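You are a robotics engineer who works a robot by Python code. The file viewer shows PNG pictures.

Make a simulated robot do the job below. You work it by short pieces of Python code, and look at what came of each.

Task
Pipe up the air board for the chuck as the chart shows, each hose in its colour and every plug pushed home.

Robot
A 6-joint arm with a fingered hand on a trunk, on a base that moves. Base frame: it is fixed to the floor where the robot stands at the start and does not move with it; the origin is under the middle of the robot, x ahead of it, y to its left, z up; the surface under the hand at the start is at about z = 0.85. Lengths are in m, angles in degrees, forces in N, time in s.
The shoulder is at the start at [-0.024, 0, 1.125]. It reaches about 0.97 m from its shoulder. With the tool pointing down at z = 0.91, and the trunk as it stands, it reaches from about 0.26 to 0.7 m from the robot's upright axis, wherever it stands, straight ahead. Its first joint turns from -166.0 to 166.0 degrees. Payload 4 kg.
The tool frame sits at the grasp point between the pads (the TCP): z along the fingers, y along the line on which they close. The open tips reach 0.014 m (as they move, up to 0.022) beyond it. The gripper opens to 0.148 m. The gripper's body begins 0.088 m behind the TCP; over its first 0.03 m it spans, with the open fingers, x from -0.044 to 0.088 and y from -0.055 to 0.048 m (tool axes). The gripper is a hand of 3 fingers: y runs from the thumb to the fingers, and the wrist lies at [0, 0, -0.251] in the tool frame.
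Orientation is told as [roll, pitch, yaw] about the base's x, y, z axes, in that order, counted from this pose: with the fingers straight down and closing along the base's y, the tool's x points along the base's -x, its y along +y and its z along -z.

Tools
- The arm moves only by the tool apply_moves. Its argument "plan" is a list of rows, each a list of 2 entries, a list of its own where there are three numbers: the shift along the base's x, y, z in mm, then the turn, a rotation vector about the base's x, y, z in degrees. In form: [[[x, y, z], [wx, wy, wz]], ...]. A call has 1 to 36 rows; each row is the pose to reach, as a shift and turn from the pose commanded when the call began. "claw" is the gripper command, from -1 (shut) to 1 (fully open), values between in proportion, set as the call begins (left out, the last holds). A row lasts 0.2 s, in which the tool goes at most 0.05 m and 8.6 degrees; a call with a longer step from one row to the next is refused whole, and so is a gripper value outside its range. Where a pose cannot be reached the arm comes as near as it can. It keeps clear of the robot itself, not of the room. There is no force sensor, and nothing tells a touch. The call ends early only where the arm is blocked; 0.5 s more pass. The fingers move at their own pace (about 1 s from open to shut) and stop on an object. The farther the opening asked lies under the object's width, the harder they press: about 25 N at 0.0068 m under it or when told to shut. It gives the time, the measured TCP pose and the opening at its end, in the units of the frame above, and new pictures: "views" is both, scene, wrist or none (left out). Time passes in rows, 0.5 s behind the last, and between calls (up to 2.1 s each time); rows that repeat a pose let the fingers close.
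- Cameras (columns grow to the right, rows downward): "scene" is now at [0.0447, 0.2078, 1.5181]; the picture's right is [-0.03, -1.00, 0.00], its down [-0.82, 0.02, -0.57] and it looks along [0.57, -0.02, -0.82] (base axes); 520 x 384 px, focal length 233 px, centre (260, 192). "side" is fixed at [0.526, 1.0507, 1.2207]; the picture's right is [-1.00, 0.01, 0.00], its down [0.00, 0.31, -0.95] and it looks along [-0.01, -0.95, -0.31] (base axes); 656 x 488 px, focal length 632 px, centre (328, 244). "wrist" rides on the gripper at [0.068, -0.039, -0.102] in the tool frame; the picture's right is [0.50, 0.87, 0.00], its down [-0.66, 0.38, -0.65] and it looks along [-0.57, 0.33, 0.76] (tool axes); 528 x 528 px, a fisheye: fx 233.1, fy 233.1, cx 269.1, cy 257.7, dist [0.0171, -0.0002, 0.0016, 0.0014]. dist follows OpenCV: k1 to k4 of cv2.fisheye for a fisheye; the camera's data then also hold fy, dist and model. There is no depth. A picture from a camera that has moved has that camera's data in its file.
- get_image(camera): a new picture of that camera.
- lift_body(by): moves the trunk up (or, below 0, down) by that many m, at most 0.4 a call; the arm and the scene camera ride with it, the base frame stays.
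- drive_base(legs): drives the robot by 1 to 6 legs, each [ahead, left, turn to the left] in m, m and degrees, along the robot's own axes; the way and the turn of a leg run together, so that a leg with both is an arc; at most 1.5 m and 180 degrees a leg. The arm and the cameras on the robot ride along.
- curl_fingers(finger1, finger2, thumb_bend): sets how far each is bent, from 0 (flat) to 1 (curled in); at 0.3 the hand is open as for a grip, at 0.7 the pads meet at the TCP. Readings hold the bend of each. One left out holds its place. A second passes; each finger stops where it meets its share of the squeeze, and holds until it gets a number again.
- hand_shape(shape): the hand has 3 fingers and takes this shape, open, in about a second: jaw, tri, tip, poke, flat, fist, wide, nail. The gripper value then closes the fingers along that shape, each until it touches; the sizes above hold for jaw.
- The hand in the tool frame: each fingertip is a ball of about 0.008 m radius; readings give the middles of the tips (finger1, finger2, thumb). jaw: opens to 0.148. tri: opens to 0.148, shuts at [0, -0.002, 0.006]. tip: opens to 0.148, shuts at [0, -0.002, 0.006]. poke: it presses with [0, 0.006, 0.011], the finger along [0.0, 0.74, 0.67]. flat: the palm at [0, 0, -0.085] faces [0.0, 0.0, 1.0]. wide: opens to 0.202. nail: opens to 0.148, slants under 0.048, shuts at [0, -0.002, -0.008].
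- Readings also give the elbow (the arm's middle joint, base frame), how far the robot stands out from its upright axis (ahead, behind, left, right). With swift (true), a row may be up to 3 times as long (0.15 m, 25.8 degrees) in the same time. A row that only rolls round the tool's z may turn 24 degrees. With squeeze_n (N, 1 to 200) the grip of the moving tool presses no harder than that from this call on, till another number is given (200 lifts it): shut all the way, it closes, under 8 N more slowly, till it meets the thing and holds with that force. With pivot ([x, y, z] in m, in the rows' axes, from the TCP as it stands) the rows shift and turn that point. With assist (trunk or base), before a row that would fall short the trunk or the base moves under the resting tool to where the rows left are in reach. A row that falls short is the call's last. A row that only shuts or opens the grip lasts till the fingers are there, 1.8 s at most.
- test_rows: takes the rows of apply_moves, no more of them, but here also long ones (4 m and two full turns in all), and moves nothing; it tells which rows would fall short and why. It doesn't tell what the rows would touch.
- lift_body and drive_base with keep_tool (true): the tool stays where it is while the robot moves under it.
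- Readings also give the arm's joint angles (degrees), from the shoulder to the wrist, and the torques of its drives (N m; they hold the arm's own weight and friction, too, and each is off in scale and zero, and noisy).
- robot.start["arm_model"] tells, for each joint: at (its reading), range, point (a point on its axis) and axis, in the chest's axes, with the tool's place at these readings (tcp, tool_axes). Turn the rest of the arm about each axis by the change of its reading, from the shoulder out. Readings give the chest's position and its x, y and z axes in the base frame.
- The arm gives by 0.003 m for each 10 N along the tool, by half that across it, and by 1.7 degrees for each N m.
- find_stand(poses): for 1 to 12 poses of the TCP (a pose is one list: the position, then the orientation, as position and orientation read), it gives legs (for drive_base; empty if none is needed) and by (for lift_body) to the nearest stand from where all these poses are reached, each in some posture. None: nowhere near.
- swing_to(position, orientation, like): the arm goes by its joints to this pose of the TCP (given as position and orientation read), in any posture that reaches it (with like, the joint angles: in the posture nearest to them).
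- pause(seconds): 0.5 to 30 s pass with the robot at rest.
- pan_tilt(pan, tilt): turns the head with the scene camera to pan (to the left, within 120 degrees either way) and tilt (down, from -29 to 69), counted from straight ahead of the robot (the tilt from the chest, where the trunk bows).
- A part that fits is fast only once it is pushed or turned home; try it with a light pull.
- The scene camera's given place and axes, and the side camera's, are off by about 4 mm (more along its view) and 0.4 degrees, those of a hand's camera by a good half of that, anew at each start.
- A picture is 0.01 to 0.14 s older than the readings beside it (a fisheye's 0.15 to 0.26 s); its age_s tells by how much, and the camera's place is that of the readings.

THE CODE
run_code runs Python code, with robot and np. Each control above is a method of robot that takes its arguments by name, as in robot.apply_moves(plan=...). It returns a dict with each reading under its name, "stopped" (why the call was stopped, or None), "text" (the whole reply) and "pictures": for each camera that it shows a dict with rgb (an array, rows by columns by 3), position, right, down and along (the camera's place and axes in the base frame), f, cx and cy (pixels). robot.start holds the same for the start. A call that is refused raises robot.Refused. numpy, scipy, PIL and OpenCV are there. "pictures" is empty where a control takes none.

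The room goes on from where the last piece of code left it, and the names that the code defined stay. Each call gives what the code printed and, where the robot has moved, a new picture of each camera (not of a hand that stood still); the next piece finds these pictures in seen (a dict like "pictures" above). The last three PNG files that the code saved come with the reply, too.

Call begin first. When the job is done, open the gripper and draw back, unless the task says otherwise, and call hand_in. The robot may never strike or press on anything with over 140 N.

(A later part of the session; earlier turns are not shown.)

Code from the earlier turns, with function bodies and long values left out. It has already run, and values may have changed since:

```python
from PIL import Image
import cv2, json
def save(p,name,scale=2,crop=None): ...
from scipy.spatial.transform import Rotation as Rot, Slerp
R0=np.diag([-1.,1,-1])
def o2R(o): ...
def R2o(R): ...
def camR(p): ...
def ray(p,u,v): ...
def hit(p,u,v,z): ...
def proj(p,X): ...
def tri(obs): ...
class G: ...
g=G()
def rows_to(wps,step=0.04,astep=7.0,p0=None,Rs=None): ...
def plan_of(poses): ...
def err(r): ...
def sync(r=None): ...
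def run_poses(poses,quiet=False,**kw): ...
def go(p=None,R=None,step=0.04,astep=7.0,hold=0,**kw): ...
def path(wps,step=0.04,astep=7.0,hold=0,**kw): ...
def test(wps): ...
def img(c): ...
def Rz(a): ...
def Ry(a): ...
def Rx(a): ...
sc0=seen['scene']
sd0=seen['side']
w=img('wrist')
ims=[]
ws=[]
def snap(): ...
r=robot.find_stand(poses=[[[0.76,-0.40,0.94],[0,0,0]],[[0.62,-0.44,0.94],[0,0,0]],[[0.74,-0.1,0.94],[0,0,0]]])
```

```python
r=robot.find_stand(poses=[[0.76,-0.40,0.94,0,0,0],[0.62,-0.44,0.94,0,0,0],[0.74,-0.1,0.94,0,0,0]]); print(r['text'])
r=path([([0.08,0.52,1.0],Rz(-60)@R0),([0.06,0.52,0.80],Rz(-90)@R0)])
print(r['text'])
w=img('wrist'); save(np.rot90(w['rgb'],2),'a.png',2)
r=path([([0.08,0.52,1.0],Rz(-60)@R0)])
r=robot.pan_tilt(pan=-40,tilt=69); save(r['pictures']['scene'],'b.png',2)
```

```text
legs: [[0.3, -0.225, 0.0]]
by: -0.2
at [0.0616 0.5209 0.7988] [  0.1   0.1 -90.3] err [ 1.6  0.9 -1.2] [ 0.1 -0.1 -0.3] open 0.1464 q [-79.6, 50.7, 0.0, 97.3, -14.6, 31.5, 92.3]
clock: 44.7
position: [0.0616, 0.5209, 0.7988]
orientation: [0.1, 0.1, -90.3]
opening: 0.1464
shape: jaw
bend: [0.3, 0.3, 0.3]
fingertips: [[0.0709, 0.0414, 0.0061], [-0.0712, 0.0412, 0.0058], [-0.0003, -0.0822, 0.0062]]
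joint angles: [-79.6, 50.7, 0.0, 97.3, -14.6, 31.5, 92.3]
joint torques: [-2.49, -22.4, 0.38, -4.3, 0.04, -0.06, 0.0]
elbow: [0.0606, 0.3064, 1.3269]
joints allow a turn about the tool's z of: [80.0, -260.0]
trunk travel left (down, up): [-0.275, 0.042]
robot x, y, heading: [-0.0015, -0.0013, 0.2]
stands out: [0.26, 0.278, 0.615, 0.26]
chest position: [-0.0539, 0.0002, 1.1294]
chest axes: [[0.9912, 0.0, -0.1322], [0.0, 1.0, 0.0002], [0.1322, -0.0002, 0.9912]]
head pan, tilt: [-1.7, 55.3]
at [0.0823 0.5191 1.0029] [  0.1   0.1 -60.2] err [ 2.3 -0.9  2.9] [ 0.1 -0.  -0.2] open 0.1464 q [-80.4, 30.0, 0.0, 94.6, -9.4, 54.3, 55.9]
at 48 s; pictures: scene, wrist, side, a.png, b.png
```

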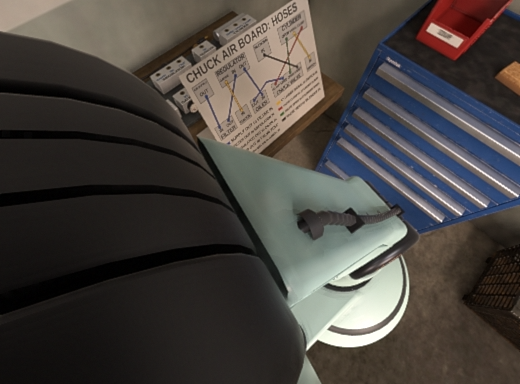

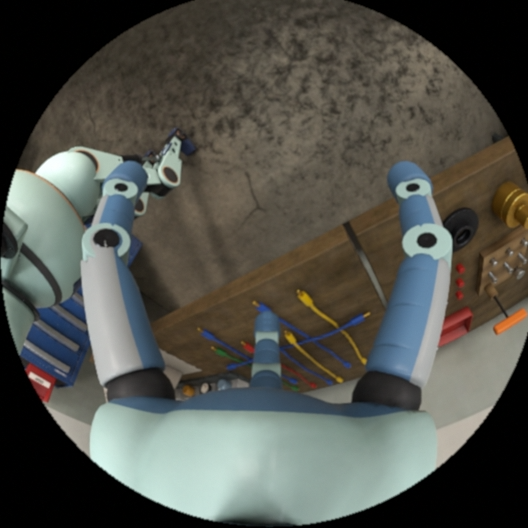

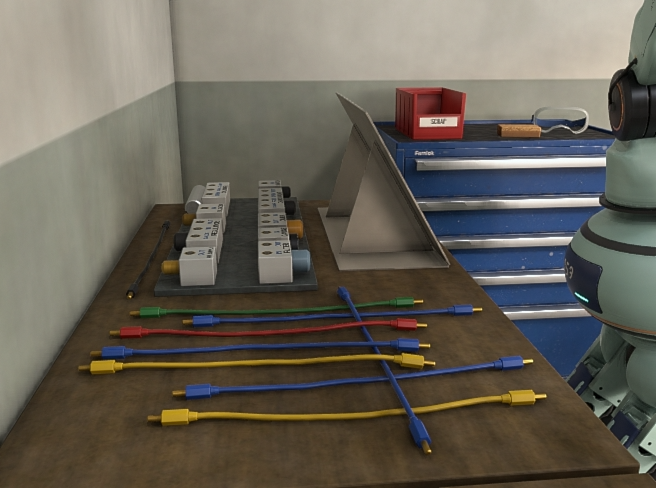

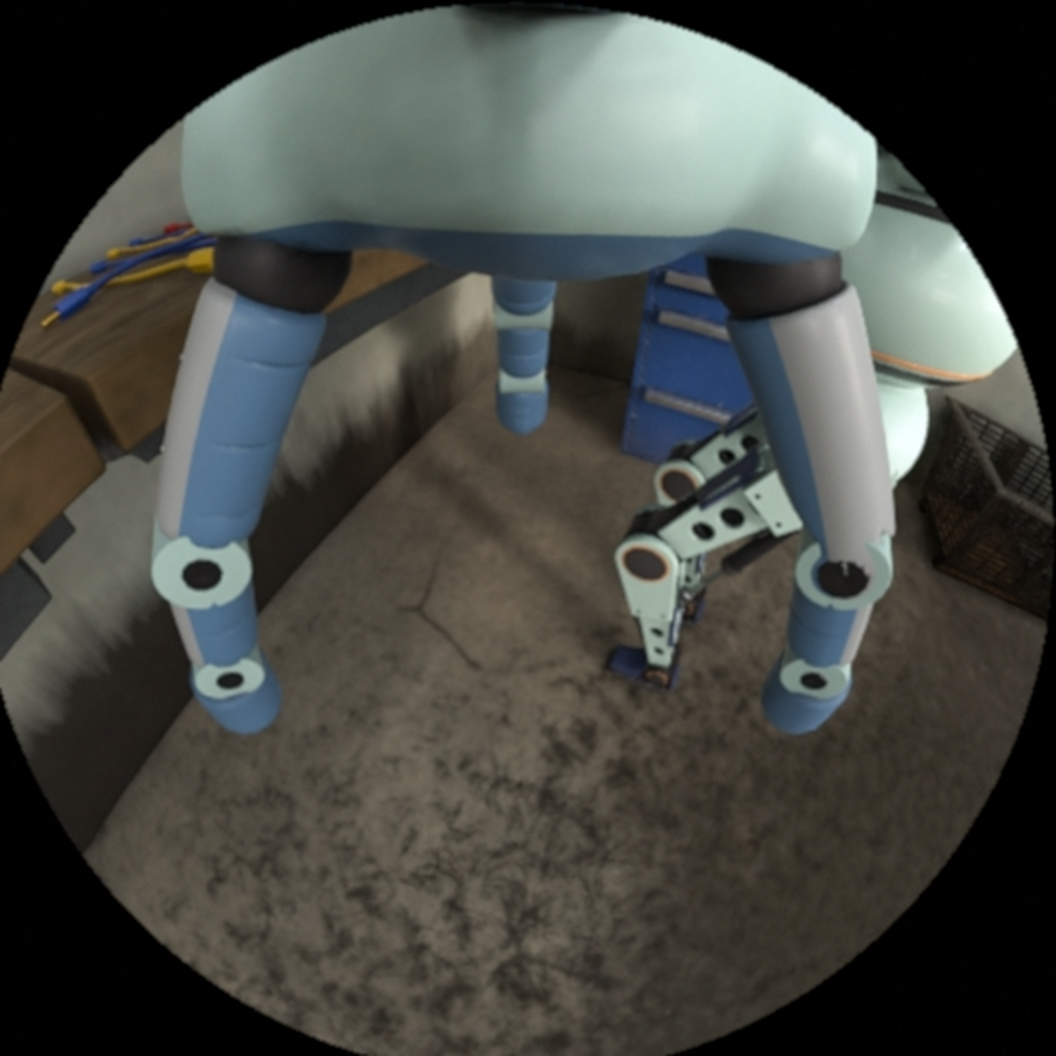

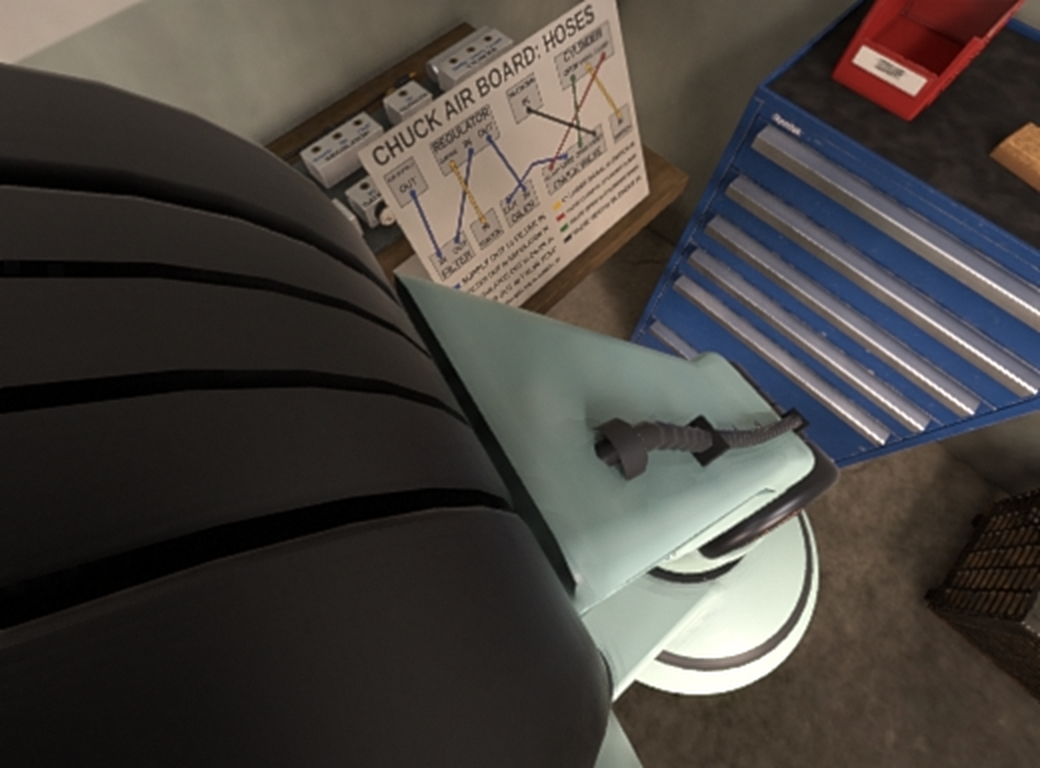

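```python
sc=seen['scene']
for uv in [(378,46),(520,135),(316,172),(420,233)]: print(uv,hit(sc,*uv,0.9),hit(sc,*uv,0.0))
r=path([([0.25,0.42,1.12],Rz(-30)@R0),([0.42,0.25,1.15],Rz(-30)@R0)])
robot.pan_tilt(pan=-5,tilt=55)
r=robot.drive_base(legs=[[0.08,0.0,0]]); print(r['text']); g.last=r; sync()
```

```text
(378, 46) [ 0.3571 -0.6764  0.9   ] [ 0.8672 -1.9458  0.    ]
(520, 135) [-0.1738 -0.7082  0.9   ] [-0.4562 -2.025   0.    ]
(316, 172) [ 0.1384 -0.1388  0.9   ] [ 0.3219 -0.6056  0.    ]
(420, 233) [-0.1604 -0.2216  0.9   ] [-0.4227 -0.8121  0.    ]
at [0.4199 0.2491 1.1553] [  0.2   0.  -29.7] err [-0.1 -0.9  5.3] [ 0.2 -0.1  0.3] open 0.1464 q [-31.7, 13.7, 0.0, 85.9, -4.0, 73.8, -27.6]
clock: 53.6
position: [0.497, 0.2498, 1.1538]
orientation: [0.1, -0.1, -29.9]
opening: 0.1464
shape: jaw
bend: [0.3, 0.3, 0.3]
fingertips: [[0.0709, 0.0414, 0.0061], [-0.0712, 0.0412, 0.0058], [-0.0003, -0.0822, 0.0062]]
joint angles: [-31.9, 13.7, 0.0, 85.9, -4.2, 73.7, -27.3]
joint torques: [-0.79, -16.21, 0.31, -6.58, 0.18, 0.08, 0.0]
elbow: [0.2055, 0.0673, 1.4637]
trunk travel left (down, up): [-0.275, 0.042]
robot x, y, heading: [0.0809, 0.006, -0.2]
stands out: [0.51, 0.277, 0.341, 0.26]
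chest position: [0.0249, -0.0004, 1.1307]
chest axes: [[0.9911, -0.0011, -0.1329], [0.0011, 1.0, 0.0], [0.1329, -0.0001, 0.9911]]
head pan, tilt: [-5.1, 55.1]
at 54 s; pictures: scene, wrist, side
```

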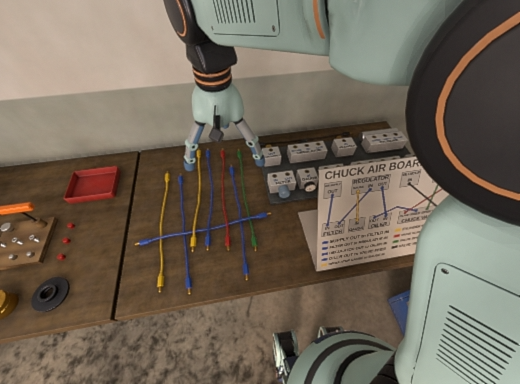

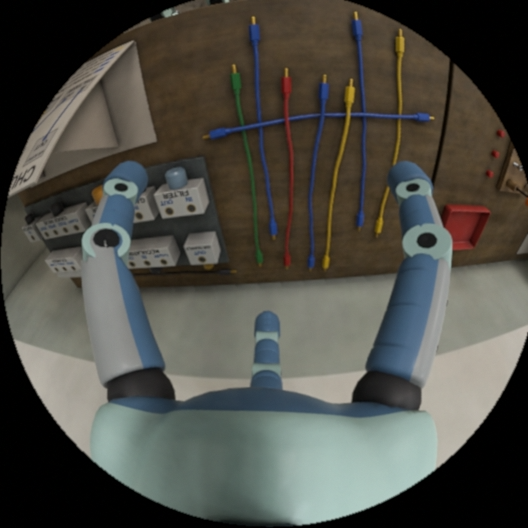

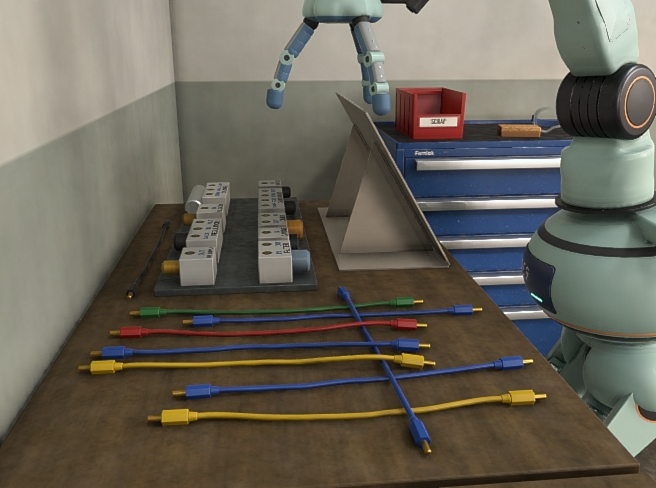

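```python
save(sd0,'a.png',5,(300,80,460,280))
wA=seen['wrist']
views=[]
def look(p,R,hold=3,**kw):
    go(p,R,hold=hold,**kw); w=img('wrist'); w['tcp']=np.array(g.last['position']); w['Rt']=o2R(g.last['orientation']); w['cp']=g.p.copy(); w['cR']=g.R.copy(); return w
w=look([0.62,0.20,1.05],Rz(-100)@R0); views.append(w)
w=look([0.66,0.12,1.0],Rz(-120)@R0); views.append(w)
save(np.rot90(w['rgb'],2),'b.png',2.5)
r=robot.pause(seconds=1); print(r['position'],r['orientation'],err(r))
```

```text
at [0.6232 0.1992 1.053 ] [   0.1   -0.2 -100. ] err [ 3.2 -0.8  3. ] [-0.2 -0.1  0. ] open 0.1464 q [-20.4, 32.0, 0.0, 72.1, -3.1, 68.9, 31.3]
at [0.6606 0.1223 0.9994] [   0.     0.  -119.8] err [ 0.6  2.3 -0.6] [ 0.  -0.   0.2] open 0.1464 q [-11.9, 37.1, 0.0, 71.2, -1.8, 64.3, 42.4]
[0.6607, 0.1222, 0.9993] [0.0, 0.0, -119.8] (array([ 0.7,  2.2, -0.7]), array([ 0. , -0. ,  0.2]))
at 59 s; pictures: scene, wrist, side, a.png, b.png
```

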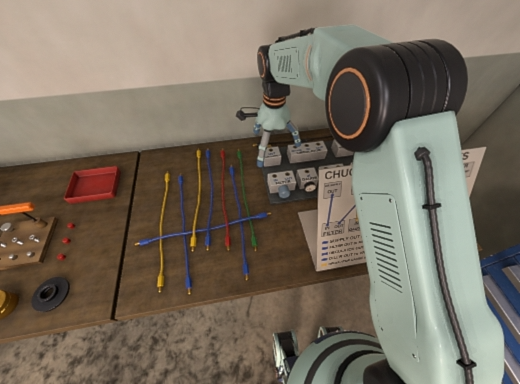

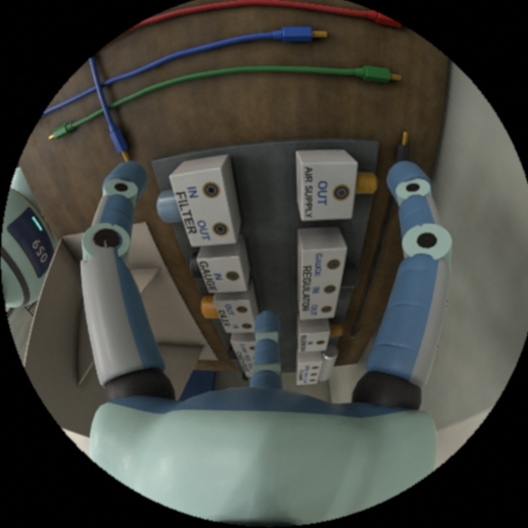

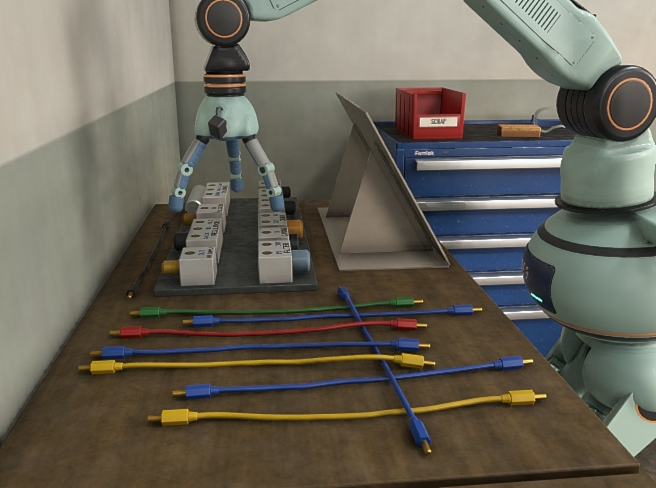

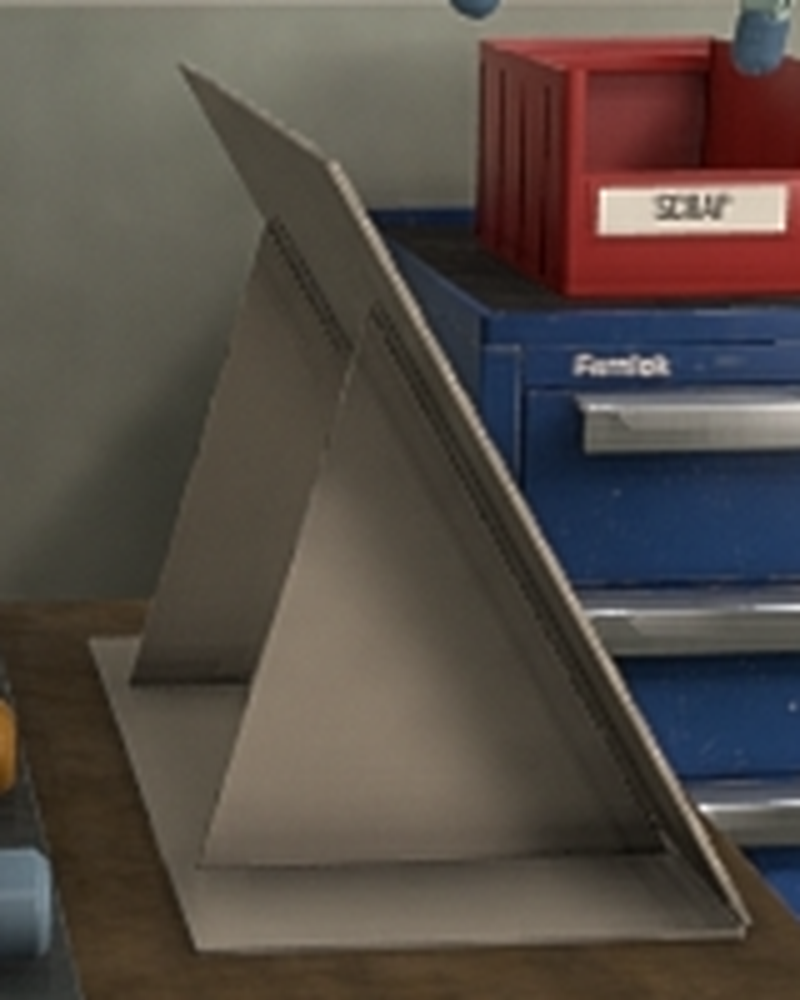

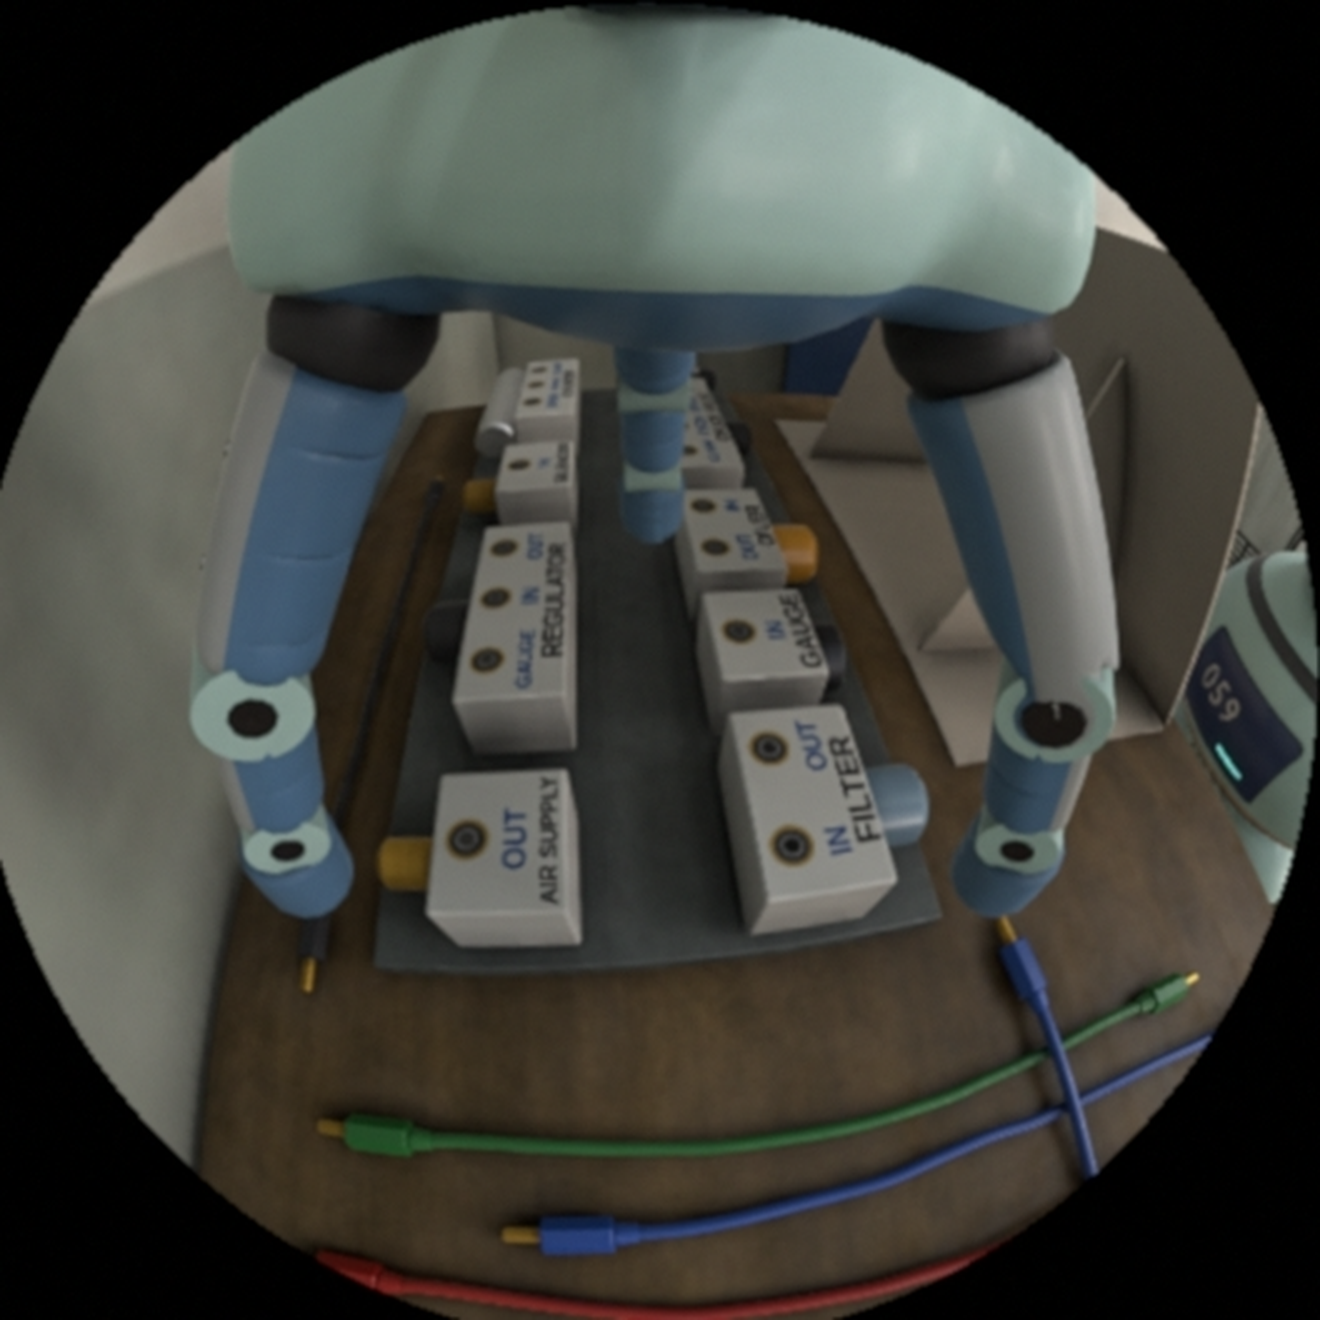

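```python
print('chart TL',tri([(sd0,300+333/5,80+162/5),(sc0,323,146.4)]))
print('chart TR',tri([(sd0,336,93),(sc0,486,132)]))
w=views[1]
for n,uv in dict(sup=(341,192),fin=(211,190),fout=(220,229)).items(): print(n,hit(w,*uv,0.91))
print(tri([(w,341.5,192),(sd0,60+389/3,150+309/3)]))
print(tri([(w,211,190),(sd0,60+620/3,150+309/3)]))
print(test([([0.66,0.0,1.0],Rz(-120)@R0),([0.66,-0.1,1.0],Rz(-120)@R0),([0.67,-0.2,1.02],Rz(-120)@R0),([0.67,-0.3,1.02],Rz(-120)@R0)]))
def rect(p,x0,x1,y0,y1,z,res=0.0005):
    xs=np.arange(x1,x0,-res); ys=np.arange(y1,y0,-res)
    X=np.stack([np.repeat(xs[:,None],len(ys),1),np.repeat(ys[None,:],len(xs),0),np.full((len(xs),len(ys)),z)],-1)
    uv=proj(p,X).astype(np.float32)
    return cv2.remap(p['rgb'],uv[...,0]-PIX0,uv[...,1]-PIX0,cv2.INTER_CUBIC)
PIX0=0.0
views.append(look([0.66,0.03,0.98],Rz(-120)@R0))
views.append(look([0.67,-0.06,0.98],Rz(-120)@R0))
views.append(look([0.68,-0.15,0.98],Rz(-120)@R0))
Image.fromarray(np.vstack([rect(v,0.55,0.82,-0.48,0.16,0.91,0.0007) for v in views[2:5]])).save('a.png')
```

```text
chart TL (array([0.4534, 0.0417, 1.1135]), [array([-0.6923, -0.7886]), array([-0.1119,  0.6806])])
chart TR (array([ 0.492 , -0.3865,  1.1115]), [array([-0.9508, -1.2762]), array([-0.4747,  1.3895])])
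sup [0.7243 0.1128 0.91  ]
fin [0.6063 0.1139 0.91  ]
fout [0.6097 0.0711 0.91  ]
(array([0.7293, 0.1094, 0.9023]), [array([1.7791, 0.1242]), array([1.092 , 0.2447])])
(array([0.6075, 0.1124, 0.9043]), [array([ 2.7463, -1.0458]), array([ 1.6095, -0.6756])])
every row is in reach
fingertips at the last pose, as now bent (base frame): [[0.741, -0.259, 1.014], [0.67, -0.382, 1.014], [0.599, -0.259, 1.014]]
at [0.6599 0.0309 0.9787] [   0.     0.  -119.8] err [-0.1  0.9 -1.3] [ 0.  -0.   0.2] open 0.1464 q [-3.2, 36.4, 0.0, 75.9, -0.5, 60.1, 33.2]
at [ 0.6715 -0.0598  0.9803] [   0.     0.  -119.8] err [1.5 0.2 0.3] [ 0.  -0.   0.2] open 0.1464 q [5.7, 38.5, 0.0, 71.6, 0.9, 62.4, 23.8]
at [ 0.6829 -0.1484  0.9796] [   0.     0.  -119.8] err [ 2.9  1.6 -0.4] [ 0.  -0.   0.2] open 0.1464 q [13.7, 43.3, 0.0, 62.9, 2.0, 66.5, 15.5]
at 63 s; pictures: scene, wrist, side, a.png
```

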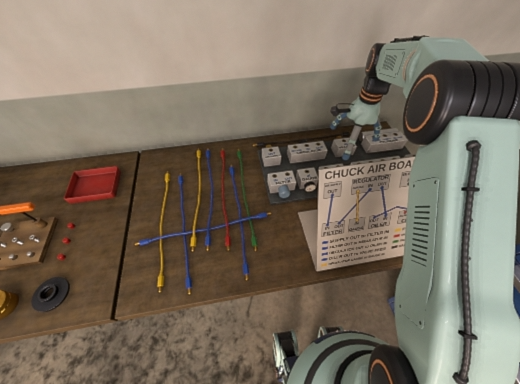

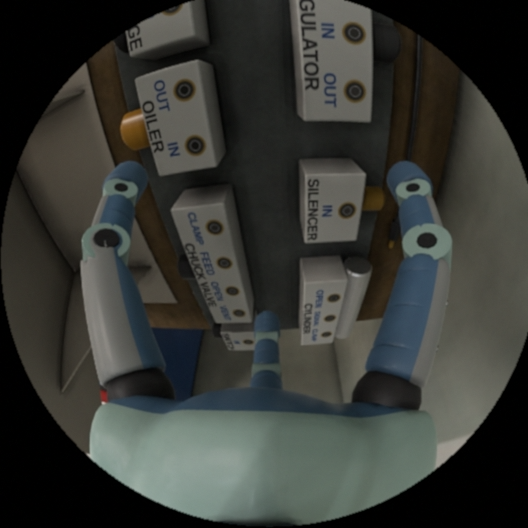

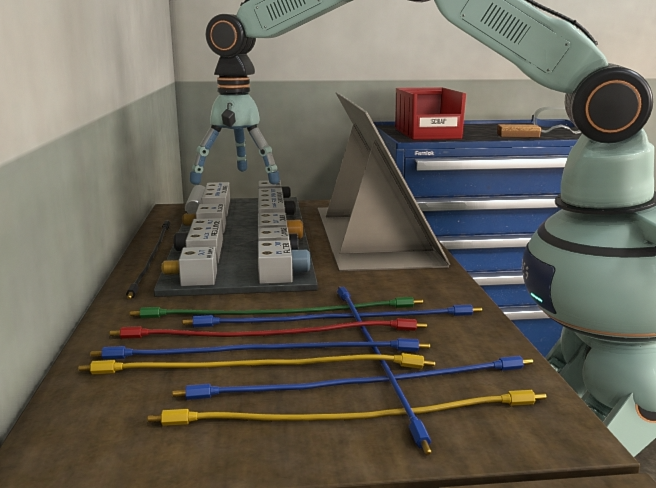

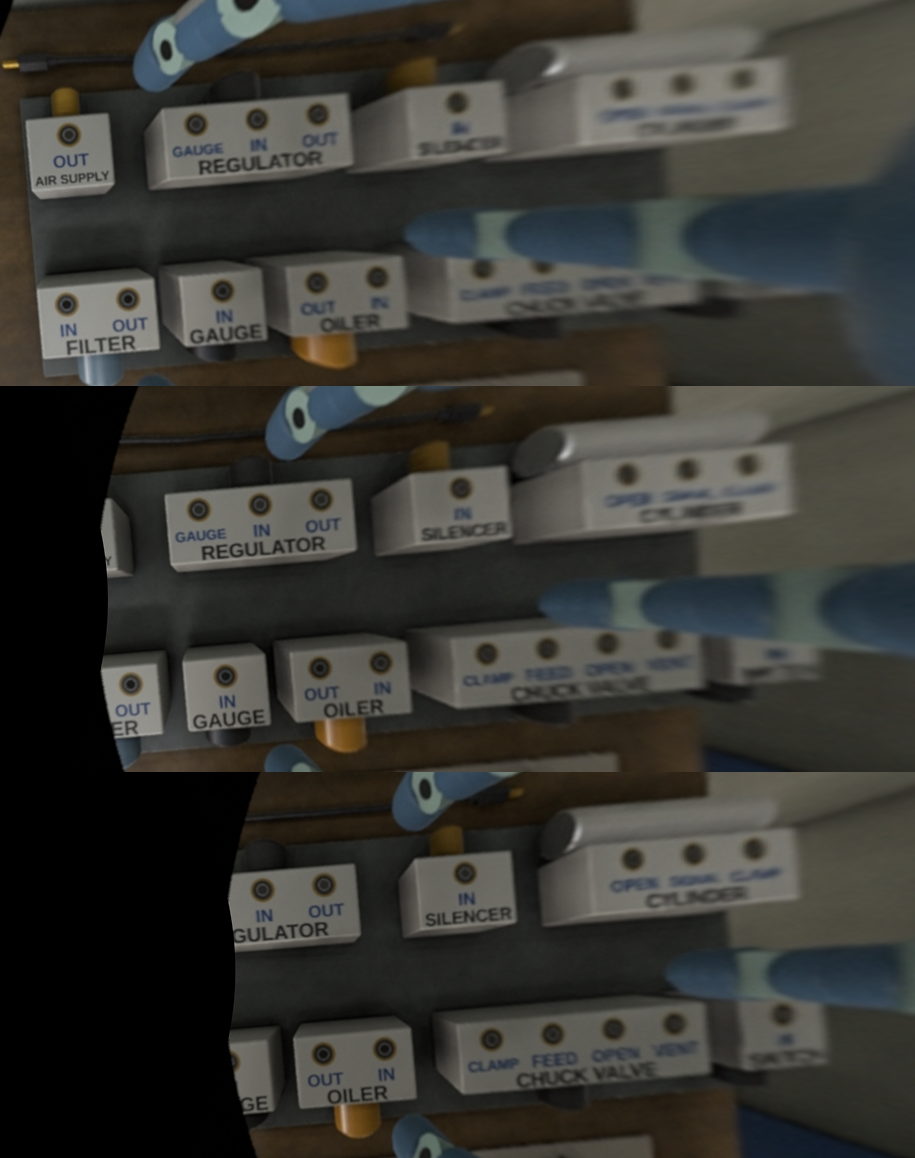

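```python
views.append(look([0.68,-0.25,0.98],Rz(-120)@R0))
views.append(look([0.675,-0.30,0.99],Rz(-120)@R0))
views.append(look([0.675,-0.28,0.98],Rz(-200)@R0))
views.append(look([0.66,-0.14,0.97],Rz(-200)@R0))
views.append(look([0.64,0.02,0.97],Rz(-200)@R0))
views.append(look([0.70,0.02,0.97],Rz(-120)@R0))
views.append(look([0.72,0.02,0.97],Rz(-30)@R0))
views.append(look([0.72,-0.12,0.97],Rz(-30)@R0))
views.append(look([0.70,-0.12,0.97],Rz(50)@R0))
views.append(look([0.68,0.0,0.97],Rz(50)@R0))
def px2xy(c,r,x1=0.82,y1=0.16,res=0.0007): return np.array([x1-r*res,y1-c*res])
init={'SUPPLY OUT':(69,134),'REG GAUGE':(197,124),'REG IN':(258,119),'REG OUT':(319,113),'FILTER IN':(66,304),'FILTER OUT':(128,299),'GAUGE IN':(223,291),'OILER OUT':(318,282),'OILER IN':(378,277),
'SILENCER IN':(466,873-772),'CYL OPEN':(633,859-772),'CYL SIGNAL':(694,854-772),'CYL CLAMP':(755,848-772),'VALVE CLAMP':(492,1040-772),'VALVE FEED':(553,1034-772),'VALVE OPEN':(613,1029-772),'VALVE VENT':(675,1024-772),'SWITCH IN':(784,1015-772)}
PORT={}
for n,(c,r) in init.items():
    v=views[2] if list(init).index(n)<9 else views[4]
    X=np.r_[px2xy(c,r),0.91]; uv=proj(v,X); PORT[n]=hit(v,*uv,0.904)
def patch(p,X,half=0.016,res=0.0004):
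    n=int(half/res); a=np.arange(-n,n+1)*res
    Gd=np.stack([X[0]+np.repeat(a[:,None],len(a),1),X[1]+np.repeat(a[None,:],len(a),0),np.full((len(a),len(a)),X[2])],-1)
    uv=proj(p,Gd).astype(np.float32)
    return cv2.remap(p['rgb'],uv[...,0],uv[...,1],cv2.INTER_CUBIC)
rows=[np.hstack([patch(v,PORT[n]) for n in PORT]) for v in views]
Image.fromarray(np.vstack(rows)).save('a.png')
```

```text
at [ 0.6801 -0.248   0.9819] [   0.     0.  -119.8] err [0.1 2.  1.9] [ 0.  -0.   0.2] open 0.1464 q [22.2, 49.2, 0.0, 51.4, 3.0, 72.4, 6.9]
at [ 0.6754 -0.2998  0.9908] [   0.     0.  -119.8] err [0.4 0.2 0.8] [ 0.  -0.   0.2] open 0.1464 q [26.5, 53.1, 0.0, 42.8, 3.5, 77.3, 2.8]
at [ 0.6762 -0.2799  0.9789] [  0.   -0.2 159.9] err [ 1.2  0.1 -1.1] [ 0.1  0.2 -0.1] open 0.1464 q [24.9, 52.0, 0.0, 46.8, 3.3, 74.6, 84.5]
at [ 0.6595 -0.1395  0.9657] [  0.   -0.2 159.9] err [-0.5  0.5 -4.3] [ 0.1  0.2 -0.1] open 0.1464 q [13.4, 39.9, 0.0, 71.7, 2.0, 61.2, 95.7]
at [0.6402 0.0197 0.9708] [  0.   -0.2 159.9] err [ 0.2 -0.3  0.8] [ 0.1  0.2 -0.1] open 0.1464 q [-2.1, 34.2, 0.0, 81.5, -0.3, 56.8, 112.2]
at [0.6994 0.0193 0.9699] [   0.1   -0.2 -120. ] err [-0.6 -0.7 -0.1] [-0.2  0.   0. ] open 0.1464 q [-1.9, 43.6, 0.0, 63.3, -0.4, 65.5, 31.9]
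at [0.7209 0.0194 0.9688] [  0.    0.  -30.1] err [ 0.9 -0.6 -1.2] [-0.  -0.  -0.1] open 0.1464 q [-1.8, 47.9, 0.0, 55.1, -0.2, 69.4, -58.2]
at [ 0.7204 -0.1197  0.9665] [  0.    0.1 -30.1] err [ 0.4  0.3 -3.5] [ 0.1  0.1 -0.1] open 0.1464 q [10.4, 50.4, 0.0, 50.9, 1.5, 71.3, -70.8]
at [ 0.7008 -0.1212  0.9709] [ 0.1  0.  50.2] err [ 0.8 -1.2  0.9] [0.1 0.1 0.2] open 0.1464 q [10.8, 46.1, 0.0, 58.8, 1.6, 67.7, -151.6]
at [ 0.6817 -0.0001  0.97  ] [ 0.   0.  50.1] err [ 1.7 -0.1  0. ] [0.  0.  0.1] open 0.1464 q [0.0, 40.3, 0.0, 70.0, 0.1, 62.1, -140.2]
at 84 s; pictures: scene, wrist, side, a.png
```

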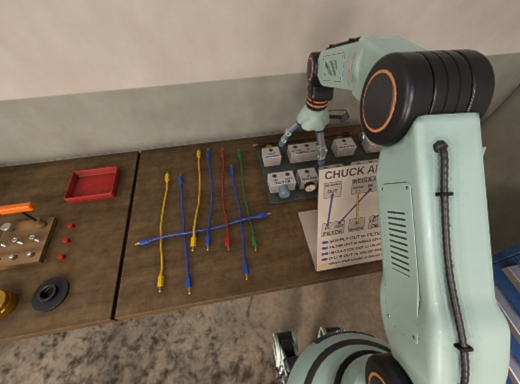

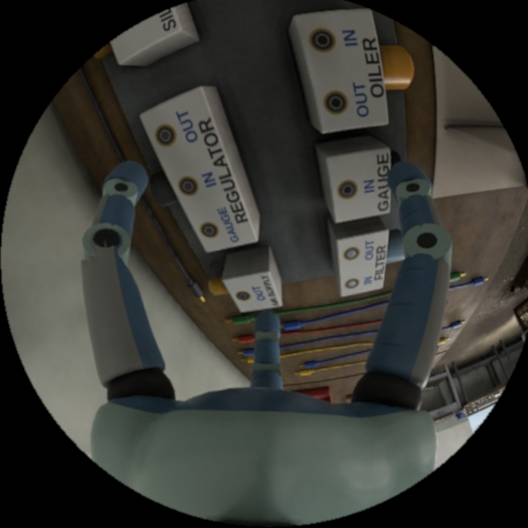

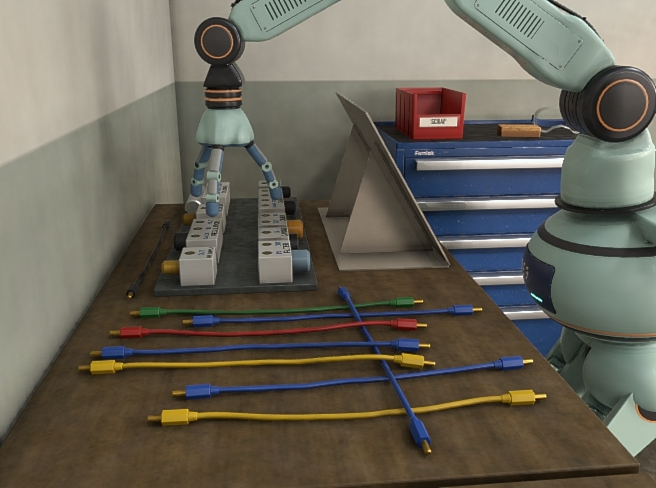

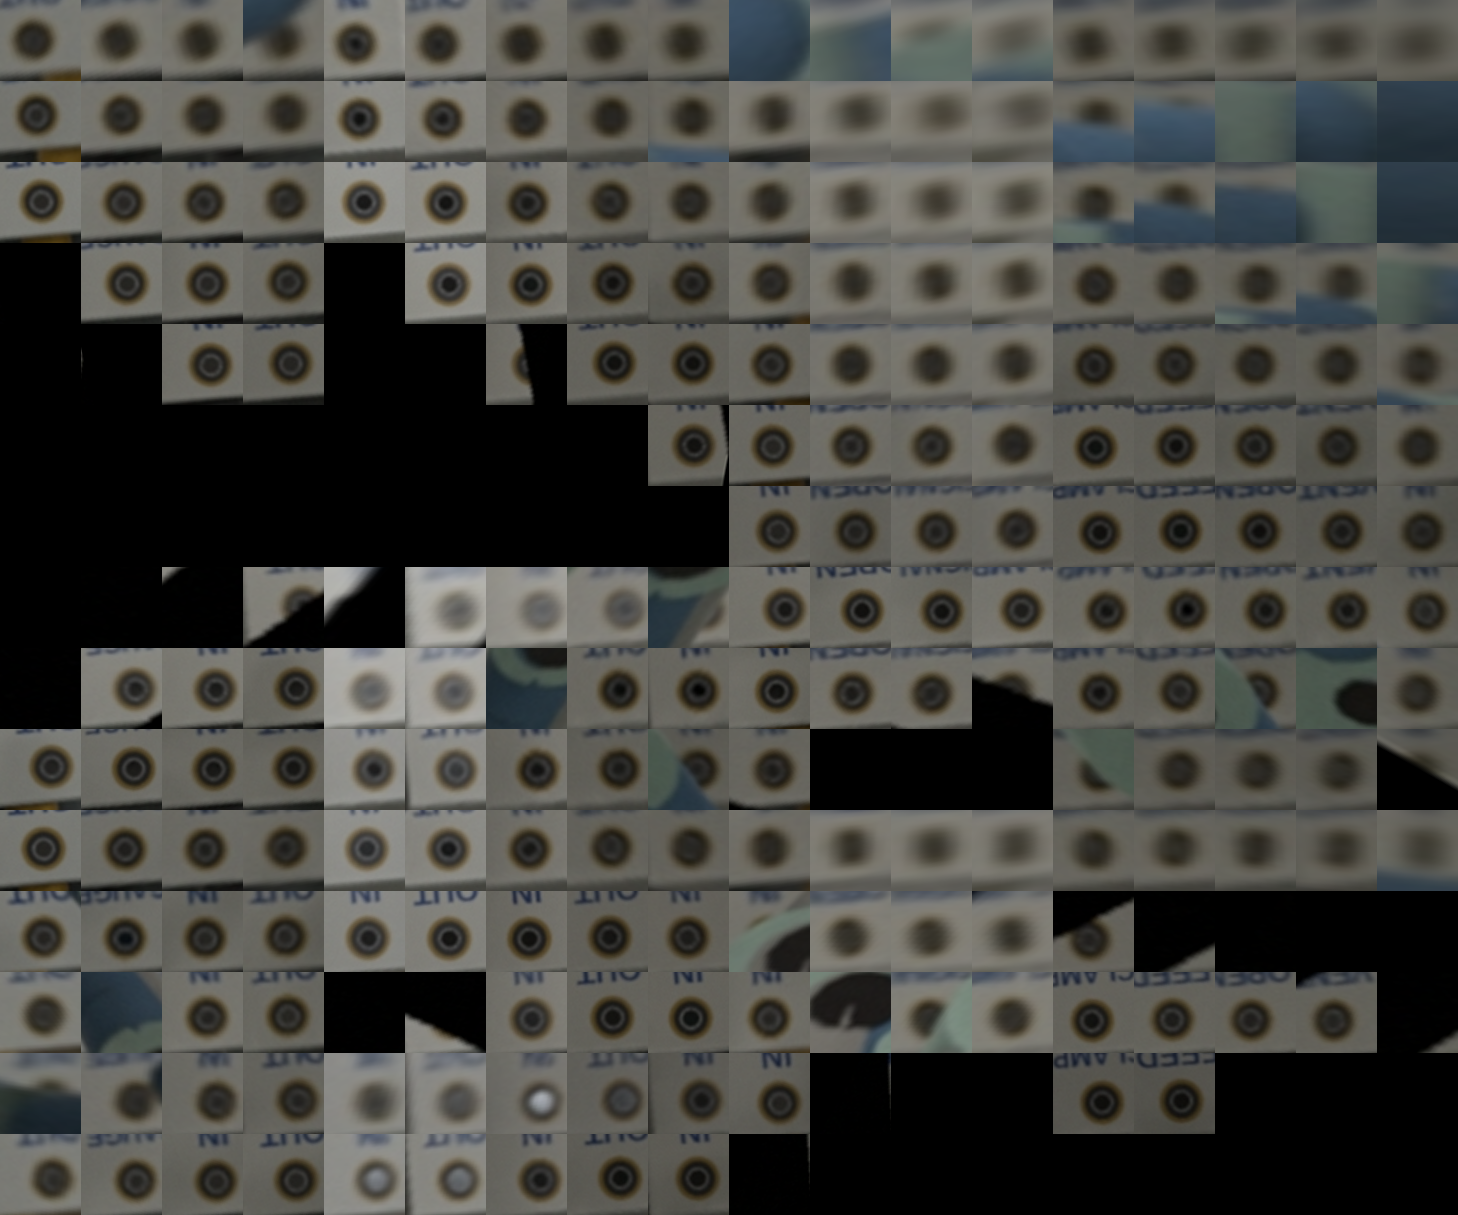

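```python
from scipy.optimize import least_squares
def ring_tpl(res=0.0004,R=0.0108,blur=1.5):
    n=int(R/res); a=np.arange(-n,n+1)*res; rr=np.hypot(*np.meshgrid(a,a))
    t=np.where(rr<0.0085,0.15,1.0); t=cv2.GaussianBlur(t,(0,0),blur); return t.astype(np.float32),(rr<=R).astype(np.float32)
TPL,TM=ring_tpl()
def find_port(p,X,half=0.018,res=0.0004):
    pa=patch(p,X,half,res)[...,2].astype(np.float32)
    m=cv2.matchTemplate(pa,TPL,cv2.TM_CCOEFF_NORMED,mask=TM); m[~np.isfinite(m)]=-1
    i,j=np.unravel_index(np.argmax(m),m.shape); s=m[i,j]
    if i in(0,m.shape[0]-1) or j in (0,m.shape[1]-1): return None,0
    di=0.5*(m[i-1,j]-m[i+1,j])/(m[i-1,j]-2*s+m[i+1,j]); dj=0.5*(m[i,j-1]-m[i,j+1])/(m[i,j-1]-2*s+m[i,j+1])
    c=(m.shape[0]-1)/2
    return X+np.array([(i+di-c)*res,(j+dj-c)*res,0]),s
obs=[]
names=list(PORT)
for k,v in enumerate(views):
    for j,n in enumerate(names):
        X,s=find_port(v,PORT[n])
        if X is not None and s>0.93 and np.linalg.norm(X-v['position'])<0.30:
            uv=proj(v,X)
            if np.hypot(uv[0]-264,uv[1]-262)<245: obs.append((k,j,uv))
print(len(obs),np.bincount([o[0] for o in obs]),np.bincount([o[1] for o in obs]))
# nominal mount
Rc0=np.mean([v['Rt'].T@camR(v) for v in views],0); u,_,vt=np.linalg.svd(Rc0); Rc0=u@vt
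tc0=np.mean([v['Rt'].T@(v['position']-v['tcp']) for v in views],0); print(tc0,np.std([v['Rt'].T@(v['position']-v['tcp']) for v in views],0))
def mkcam(v,p,R,tc,Rc):
    c=dict(v); M=R@Rc; c['position']=p+R@tc; c['right'],c['down'],c['along']=M.T; return c
K=len(views)
def unpack(x):
    return x[:3],x[3:6],x[6:6+54].reshape(18,3),x[60:].reshape(K,6)
def resid(x,sp=0.001,sr=0.2):
    dt,dr,PP,DP=unpack(x); tc=tc0+dt; Rc=Rc0@Rot.from_rotvec(dr).as_matrix()
    cams=[mkcam(v,v['tcp']+DP[k,:3],Rot.from_rotvec(DP[k,3:]).as_matrix()@v['Rt'],tc,Rc) for k,v in enumerate(views)]
    out=[]
    for k in range(K):
        ob=[o for o in obs if o[0]==k]
        if ob: out.append(((proj(cams[k],PP[[o[1] for o in ob]])-np.array([o[2] for o in ob]))/0.2).ravel())
    out+= [DP[:,:3].ravel()/sp,DP[:,3:].ravel()/np.radians(sr),dt/0.003,dr/np.radians(0.4),(PP[:,2]-PP[:,2].mean())/0.0003]
    return np.concatenate(out)
x0=np.r_[np.zeros(6),np.array([PORT[n] for n in names]).ravel(),np.zeros(K*6)]
sol=least_squares(resid,x0,loss='soft_l1',x_scale=0.001)
dt,dr,PP,DP=unpack(sol.x)
print('dt',dt*1000,'dr',np.degrees(dr),'rms px',np.sqrt(np.mean(resid(sol.x)[:2*len(obs)]**2))*0.2)
for n,X in zip(names,PP): print(n,X)
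for k,v in enumerate(views):
    Rk=Rot.from_rotvec(DP[k,3:]).as_matrix()@v['Rt']
    print(k,'fit-meas',(DP[k,:3]*1000).round(1),np.degrees(DP[k,3:]).round(2),' fit-cmd',((v['tcp']+DP[k,:3]-v['cp'])*1000).round(1),Rot.from_matrix(Rk@v['cR'].T).as_rotvec(degrees=True).round(2))
```

```text
113 [1 5 9 8 8 9 8 9 9 8 9 8 9 6 7] [ 7  7  9 10  5  6  7  9  9  7  5  3  3  8  7  5  3  3]
[ 0.0677 -0.0391 -0.1026] [0.001  0.0009 0.0006]
dt [ 2.4232  0.8492 -0.0181] dr [-0.32   -0.0049 -0.0937] rms px 0.06698795235157975
SUPPLY OUT [0.729  0.1125 0.9068]
REG GAUGE [0.7369 0.0218 0.9067]
REG IN [ 0.7406 -0.022   0.9068]
REG OUT [ 0.7444 -0.0657  0.9067]
FILTER IN [0.6087 0.1139 0.907 ]
FILTER OUT [0.6124 0.0702 0.9069]
GAUGE IN [0.6181 0.0025 0.9068]
OILER OUT [ 0.624  -0.0651  0.9068]
OILER IN [ 0.6277 -0.1088  0.9068]
SILENCER IN [ 0.7531 -0.1662  0.9068]
CYL OPEN [ 0.7636 -0.2866  0.9069]
CYL SIGNAL [ 0.7673 -0.3306  0.9069]
CYL CLAMP [ 0.7712 -0.3746  0.9068]
VALVE CLAMP [ 0.6343 -0.1853  0.9068]
VALVE FEED [ 0.6381 -0.2293  0.9068]
VALVE OPEN [ 0.6418 -0.2731  0.9068]
VALVE VENT [ 0.6456 -0.317   0.9068]
SWITCH IN [ 0.6523 -0.3958  0.9067]
0 fit-meas [-0.8  0.2 -0.2] [ 0.03  0.07 -0.04]  fit-cmd [ 2.4 -0.6  2.8] [-0.18  0.   -0.04]
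1 fit-meas [-0.1 -1.1 -0.2] [-0.09 -0.02  0.  ]  fit-cmd [ 0.5  1.2 -0.8] [-0.09 -0.02  0.2 ]
2 fit-meas [ 0.   0.7 -0.4] [-0.01 -0.04 -0.06]  fit-cmd [-0.1  1.6 -1.7] [-0.01 -0.04  0.14]
3 fit-meas [-0.1 -0.5  0. ] [ 0.02 -0.05 -0.08]  fit-cmd [ 1.4 -0.3  0.3] [ 0.02 -0.05  0.12]
4 fit-meas [-0.2 -0.5 -0.1] [-0.    0.03 -0.03]  fit-cmd [ 2.7  1.1 -0.5] [-0.    0.03  0.17]
5 fit-meas [-0.1 -0.1  1. ] [-0.04 -0.03 -0.05]  fit-cmd [0.  1.9 2.9] [-0.04 -0.03  0.15]
6 fit-meas [-1.1  0.7  0.4] [-0.02  0.01 -0.1 ]  fit-cmd [-0.7  0.9  1.2] [-0.02  0.02  0.1 ]
7 fit-meas [ 0.3 -0.2  0.1] [-0.02 -0.04 -0.07]  fit-cmd [ 1.5 -0.1 -1. ] [ 0.04  0.15 -0.17]
8 fit-meas [-0.  -0.9  0.5] [0.05 0.01 0.02]  fit-cmd [-0.5 -0.4 -3.8] [ 0.12  0.2  -0.08]
9 fit-meas [ 0.8  0.5 -0.6] [ 0.01 -0.07  0.04]  fit-cmd [1.  0.2 0.2] [ 0.08  0.12 -0.06]
10 fit-meas [ 0.5 -0.3  0.4] [0.09 0.02 0.16]  fit-cmd [-0.1 -1.   0.3] [-0.13  0.03  0.16]
11 fit-meas [0.1 0.6 0.5] [-0.02 -0.02  0.18]  fit-cmd [ 1.  -0.  -0.7] [-0.02 -0.02  0.08]
12 fit-meas [0.  0.6 0.2] [-0.07 -0.07  0.03]  fit-cmd [ 0.4  0.9 -3.3] [-0.02  0.01 -0.07]
13 fit-meas [ 0.3  0.8 -0.5] [ 0.06 -0.    0.05]  fit-cmd [ 1.1 -0.4  0.4] [0.12 0.08 0.25]
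14 fit-meas [-0.1 -0.7 -1.3] [0.04 0.04 0.  ]  fit-cmd [ 1.6 -0.8 -1.3] [0.04 0.04 0.1 ]
at 84 s; pictures: none, as the robot has not moved
```

```python
TC=tc0+dt; RC=Rc0@Rot.from_rotvec(dr).as_matrix()
PORT={n:PP[i].copy() for i,n in enumerate(names)}
def wcam(r=None):
    q=robot.get_image(camera='wrist'); w=q['pictures']['wrist']; r=q if 'position' in q else g.last
    w['tcp']=np.array(r['position']); w['Rt']=o2R(r['orientation'])
    return mkcam(w,w['tcp'],w['Rt'],TC,RC)
def look(p=None,R=None,hold=2,**kw):
    go(p,R,hold=hold,**kw); return wcam()
path([([0.66,0.05,1.0],Rz(0)@R0),([0.62,0.30,1.0],Rz(-30)@R0)])
w1=look([0.60,0.46,0.94],Rz(-30)@R0)
w2=look([0.60,0.44,0.93],Rz(-120)@R0)
w3=look([0.63,0.42,0.93],Rz(30)@R0)
print(robot.get_image(camera='wrist').keys())
a=[rect(w,0.60,0.72,0.40,0.52,0.857,0.00025) for w in (w1,w2,w3)]
Image.fromarray(np.hstack(a)).save('a.png')
```

```text
at [0.6193 0.3016 0.9995] [  0.1  -0.2 -30. ] err [-0.7  1.6 -0.5] [-0.  -0.2  0. ] open 0.1464 q [-29.2, 41.6, 0.0, 63.9, -4.2, 67.7, -29.6]
at [0.6003 0.4605 0.9406] [  0.2  -0.2 -30. ] err [0.3 0.5 0.6] [ 0.1 -0.3  0. ] open 0.1464 q [-40.9, 64.9, 0.0, 29.3, -5.2, 79.9, -18.6]
at [0.6007 0.4399 0.9304] [   0.     0.1 -120. ] err [ 0.7 -0.1  0.4] [ 0.1 -0.1  0. ] open 0.1464 q [-39.5, 60.5, 0.0, 39.8, -5.0, 73.9, 70.5]
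at [0.6307 0.4209 0.929 ] [-0.1 -0.1 30. ] err [ 0.7  0.9 -1. ] [-0.  -0.1 -0. ] open 0.1464 q [-36.8, 64.9, 0.0, 30.3, -4.6, 78.8, -82.6]
dict_keys(['stopped', 'text', 'taken', 'pictures'])
at 97 s; pictures: scene, wrist, side, a.png
```

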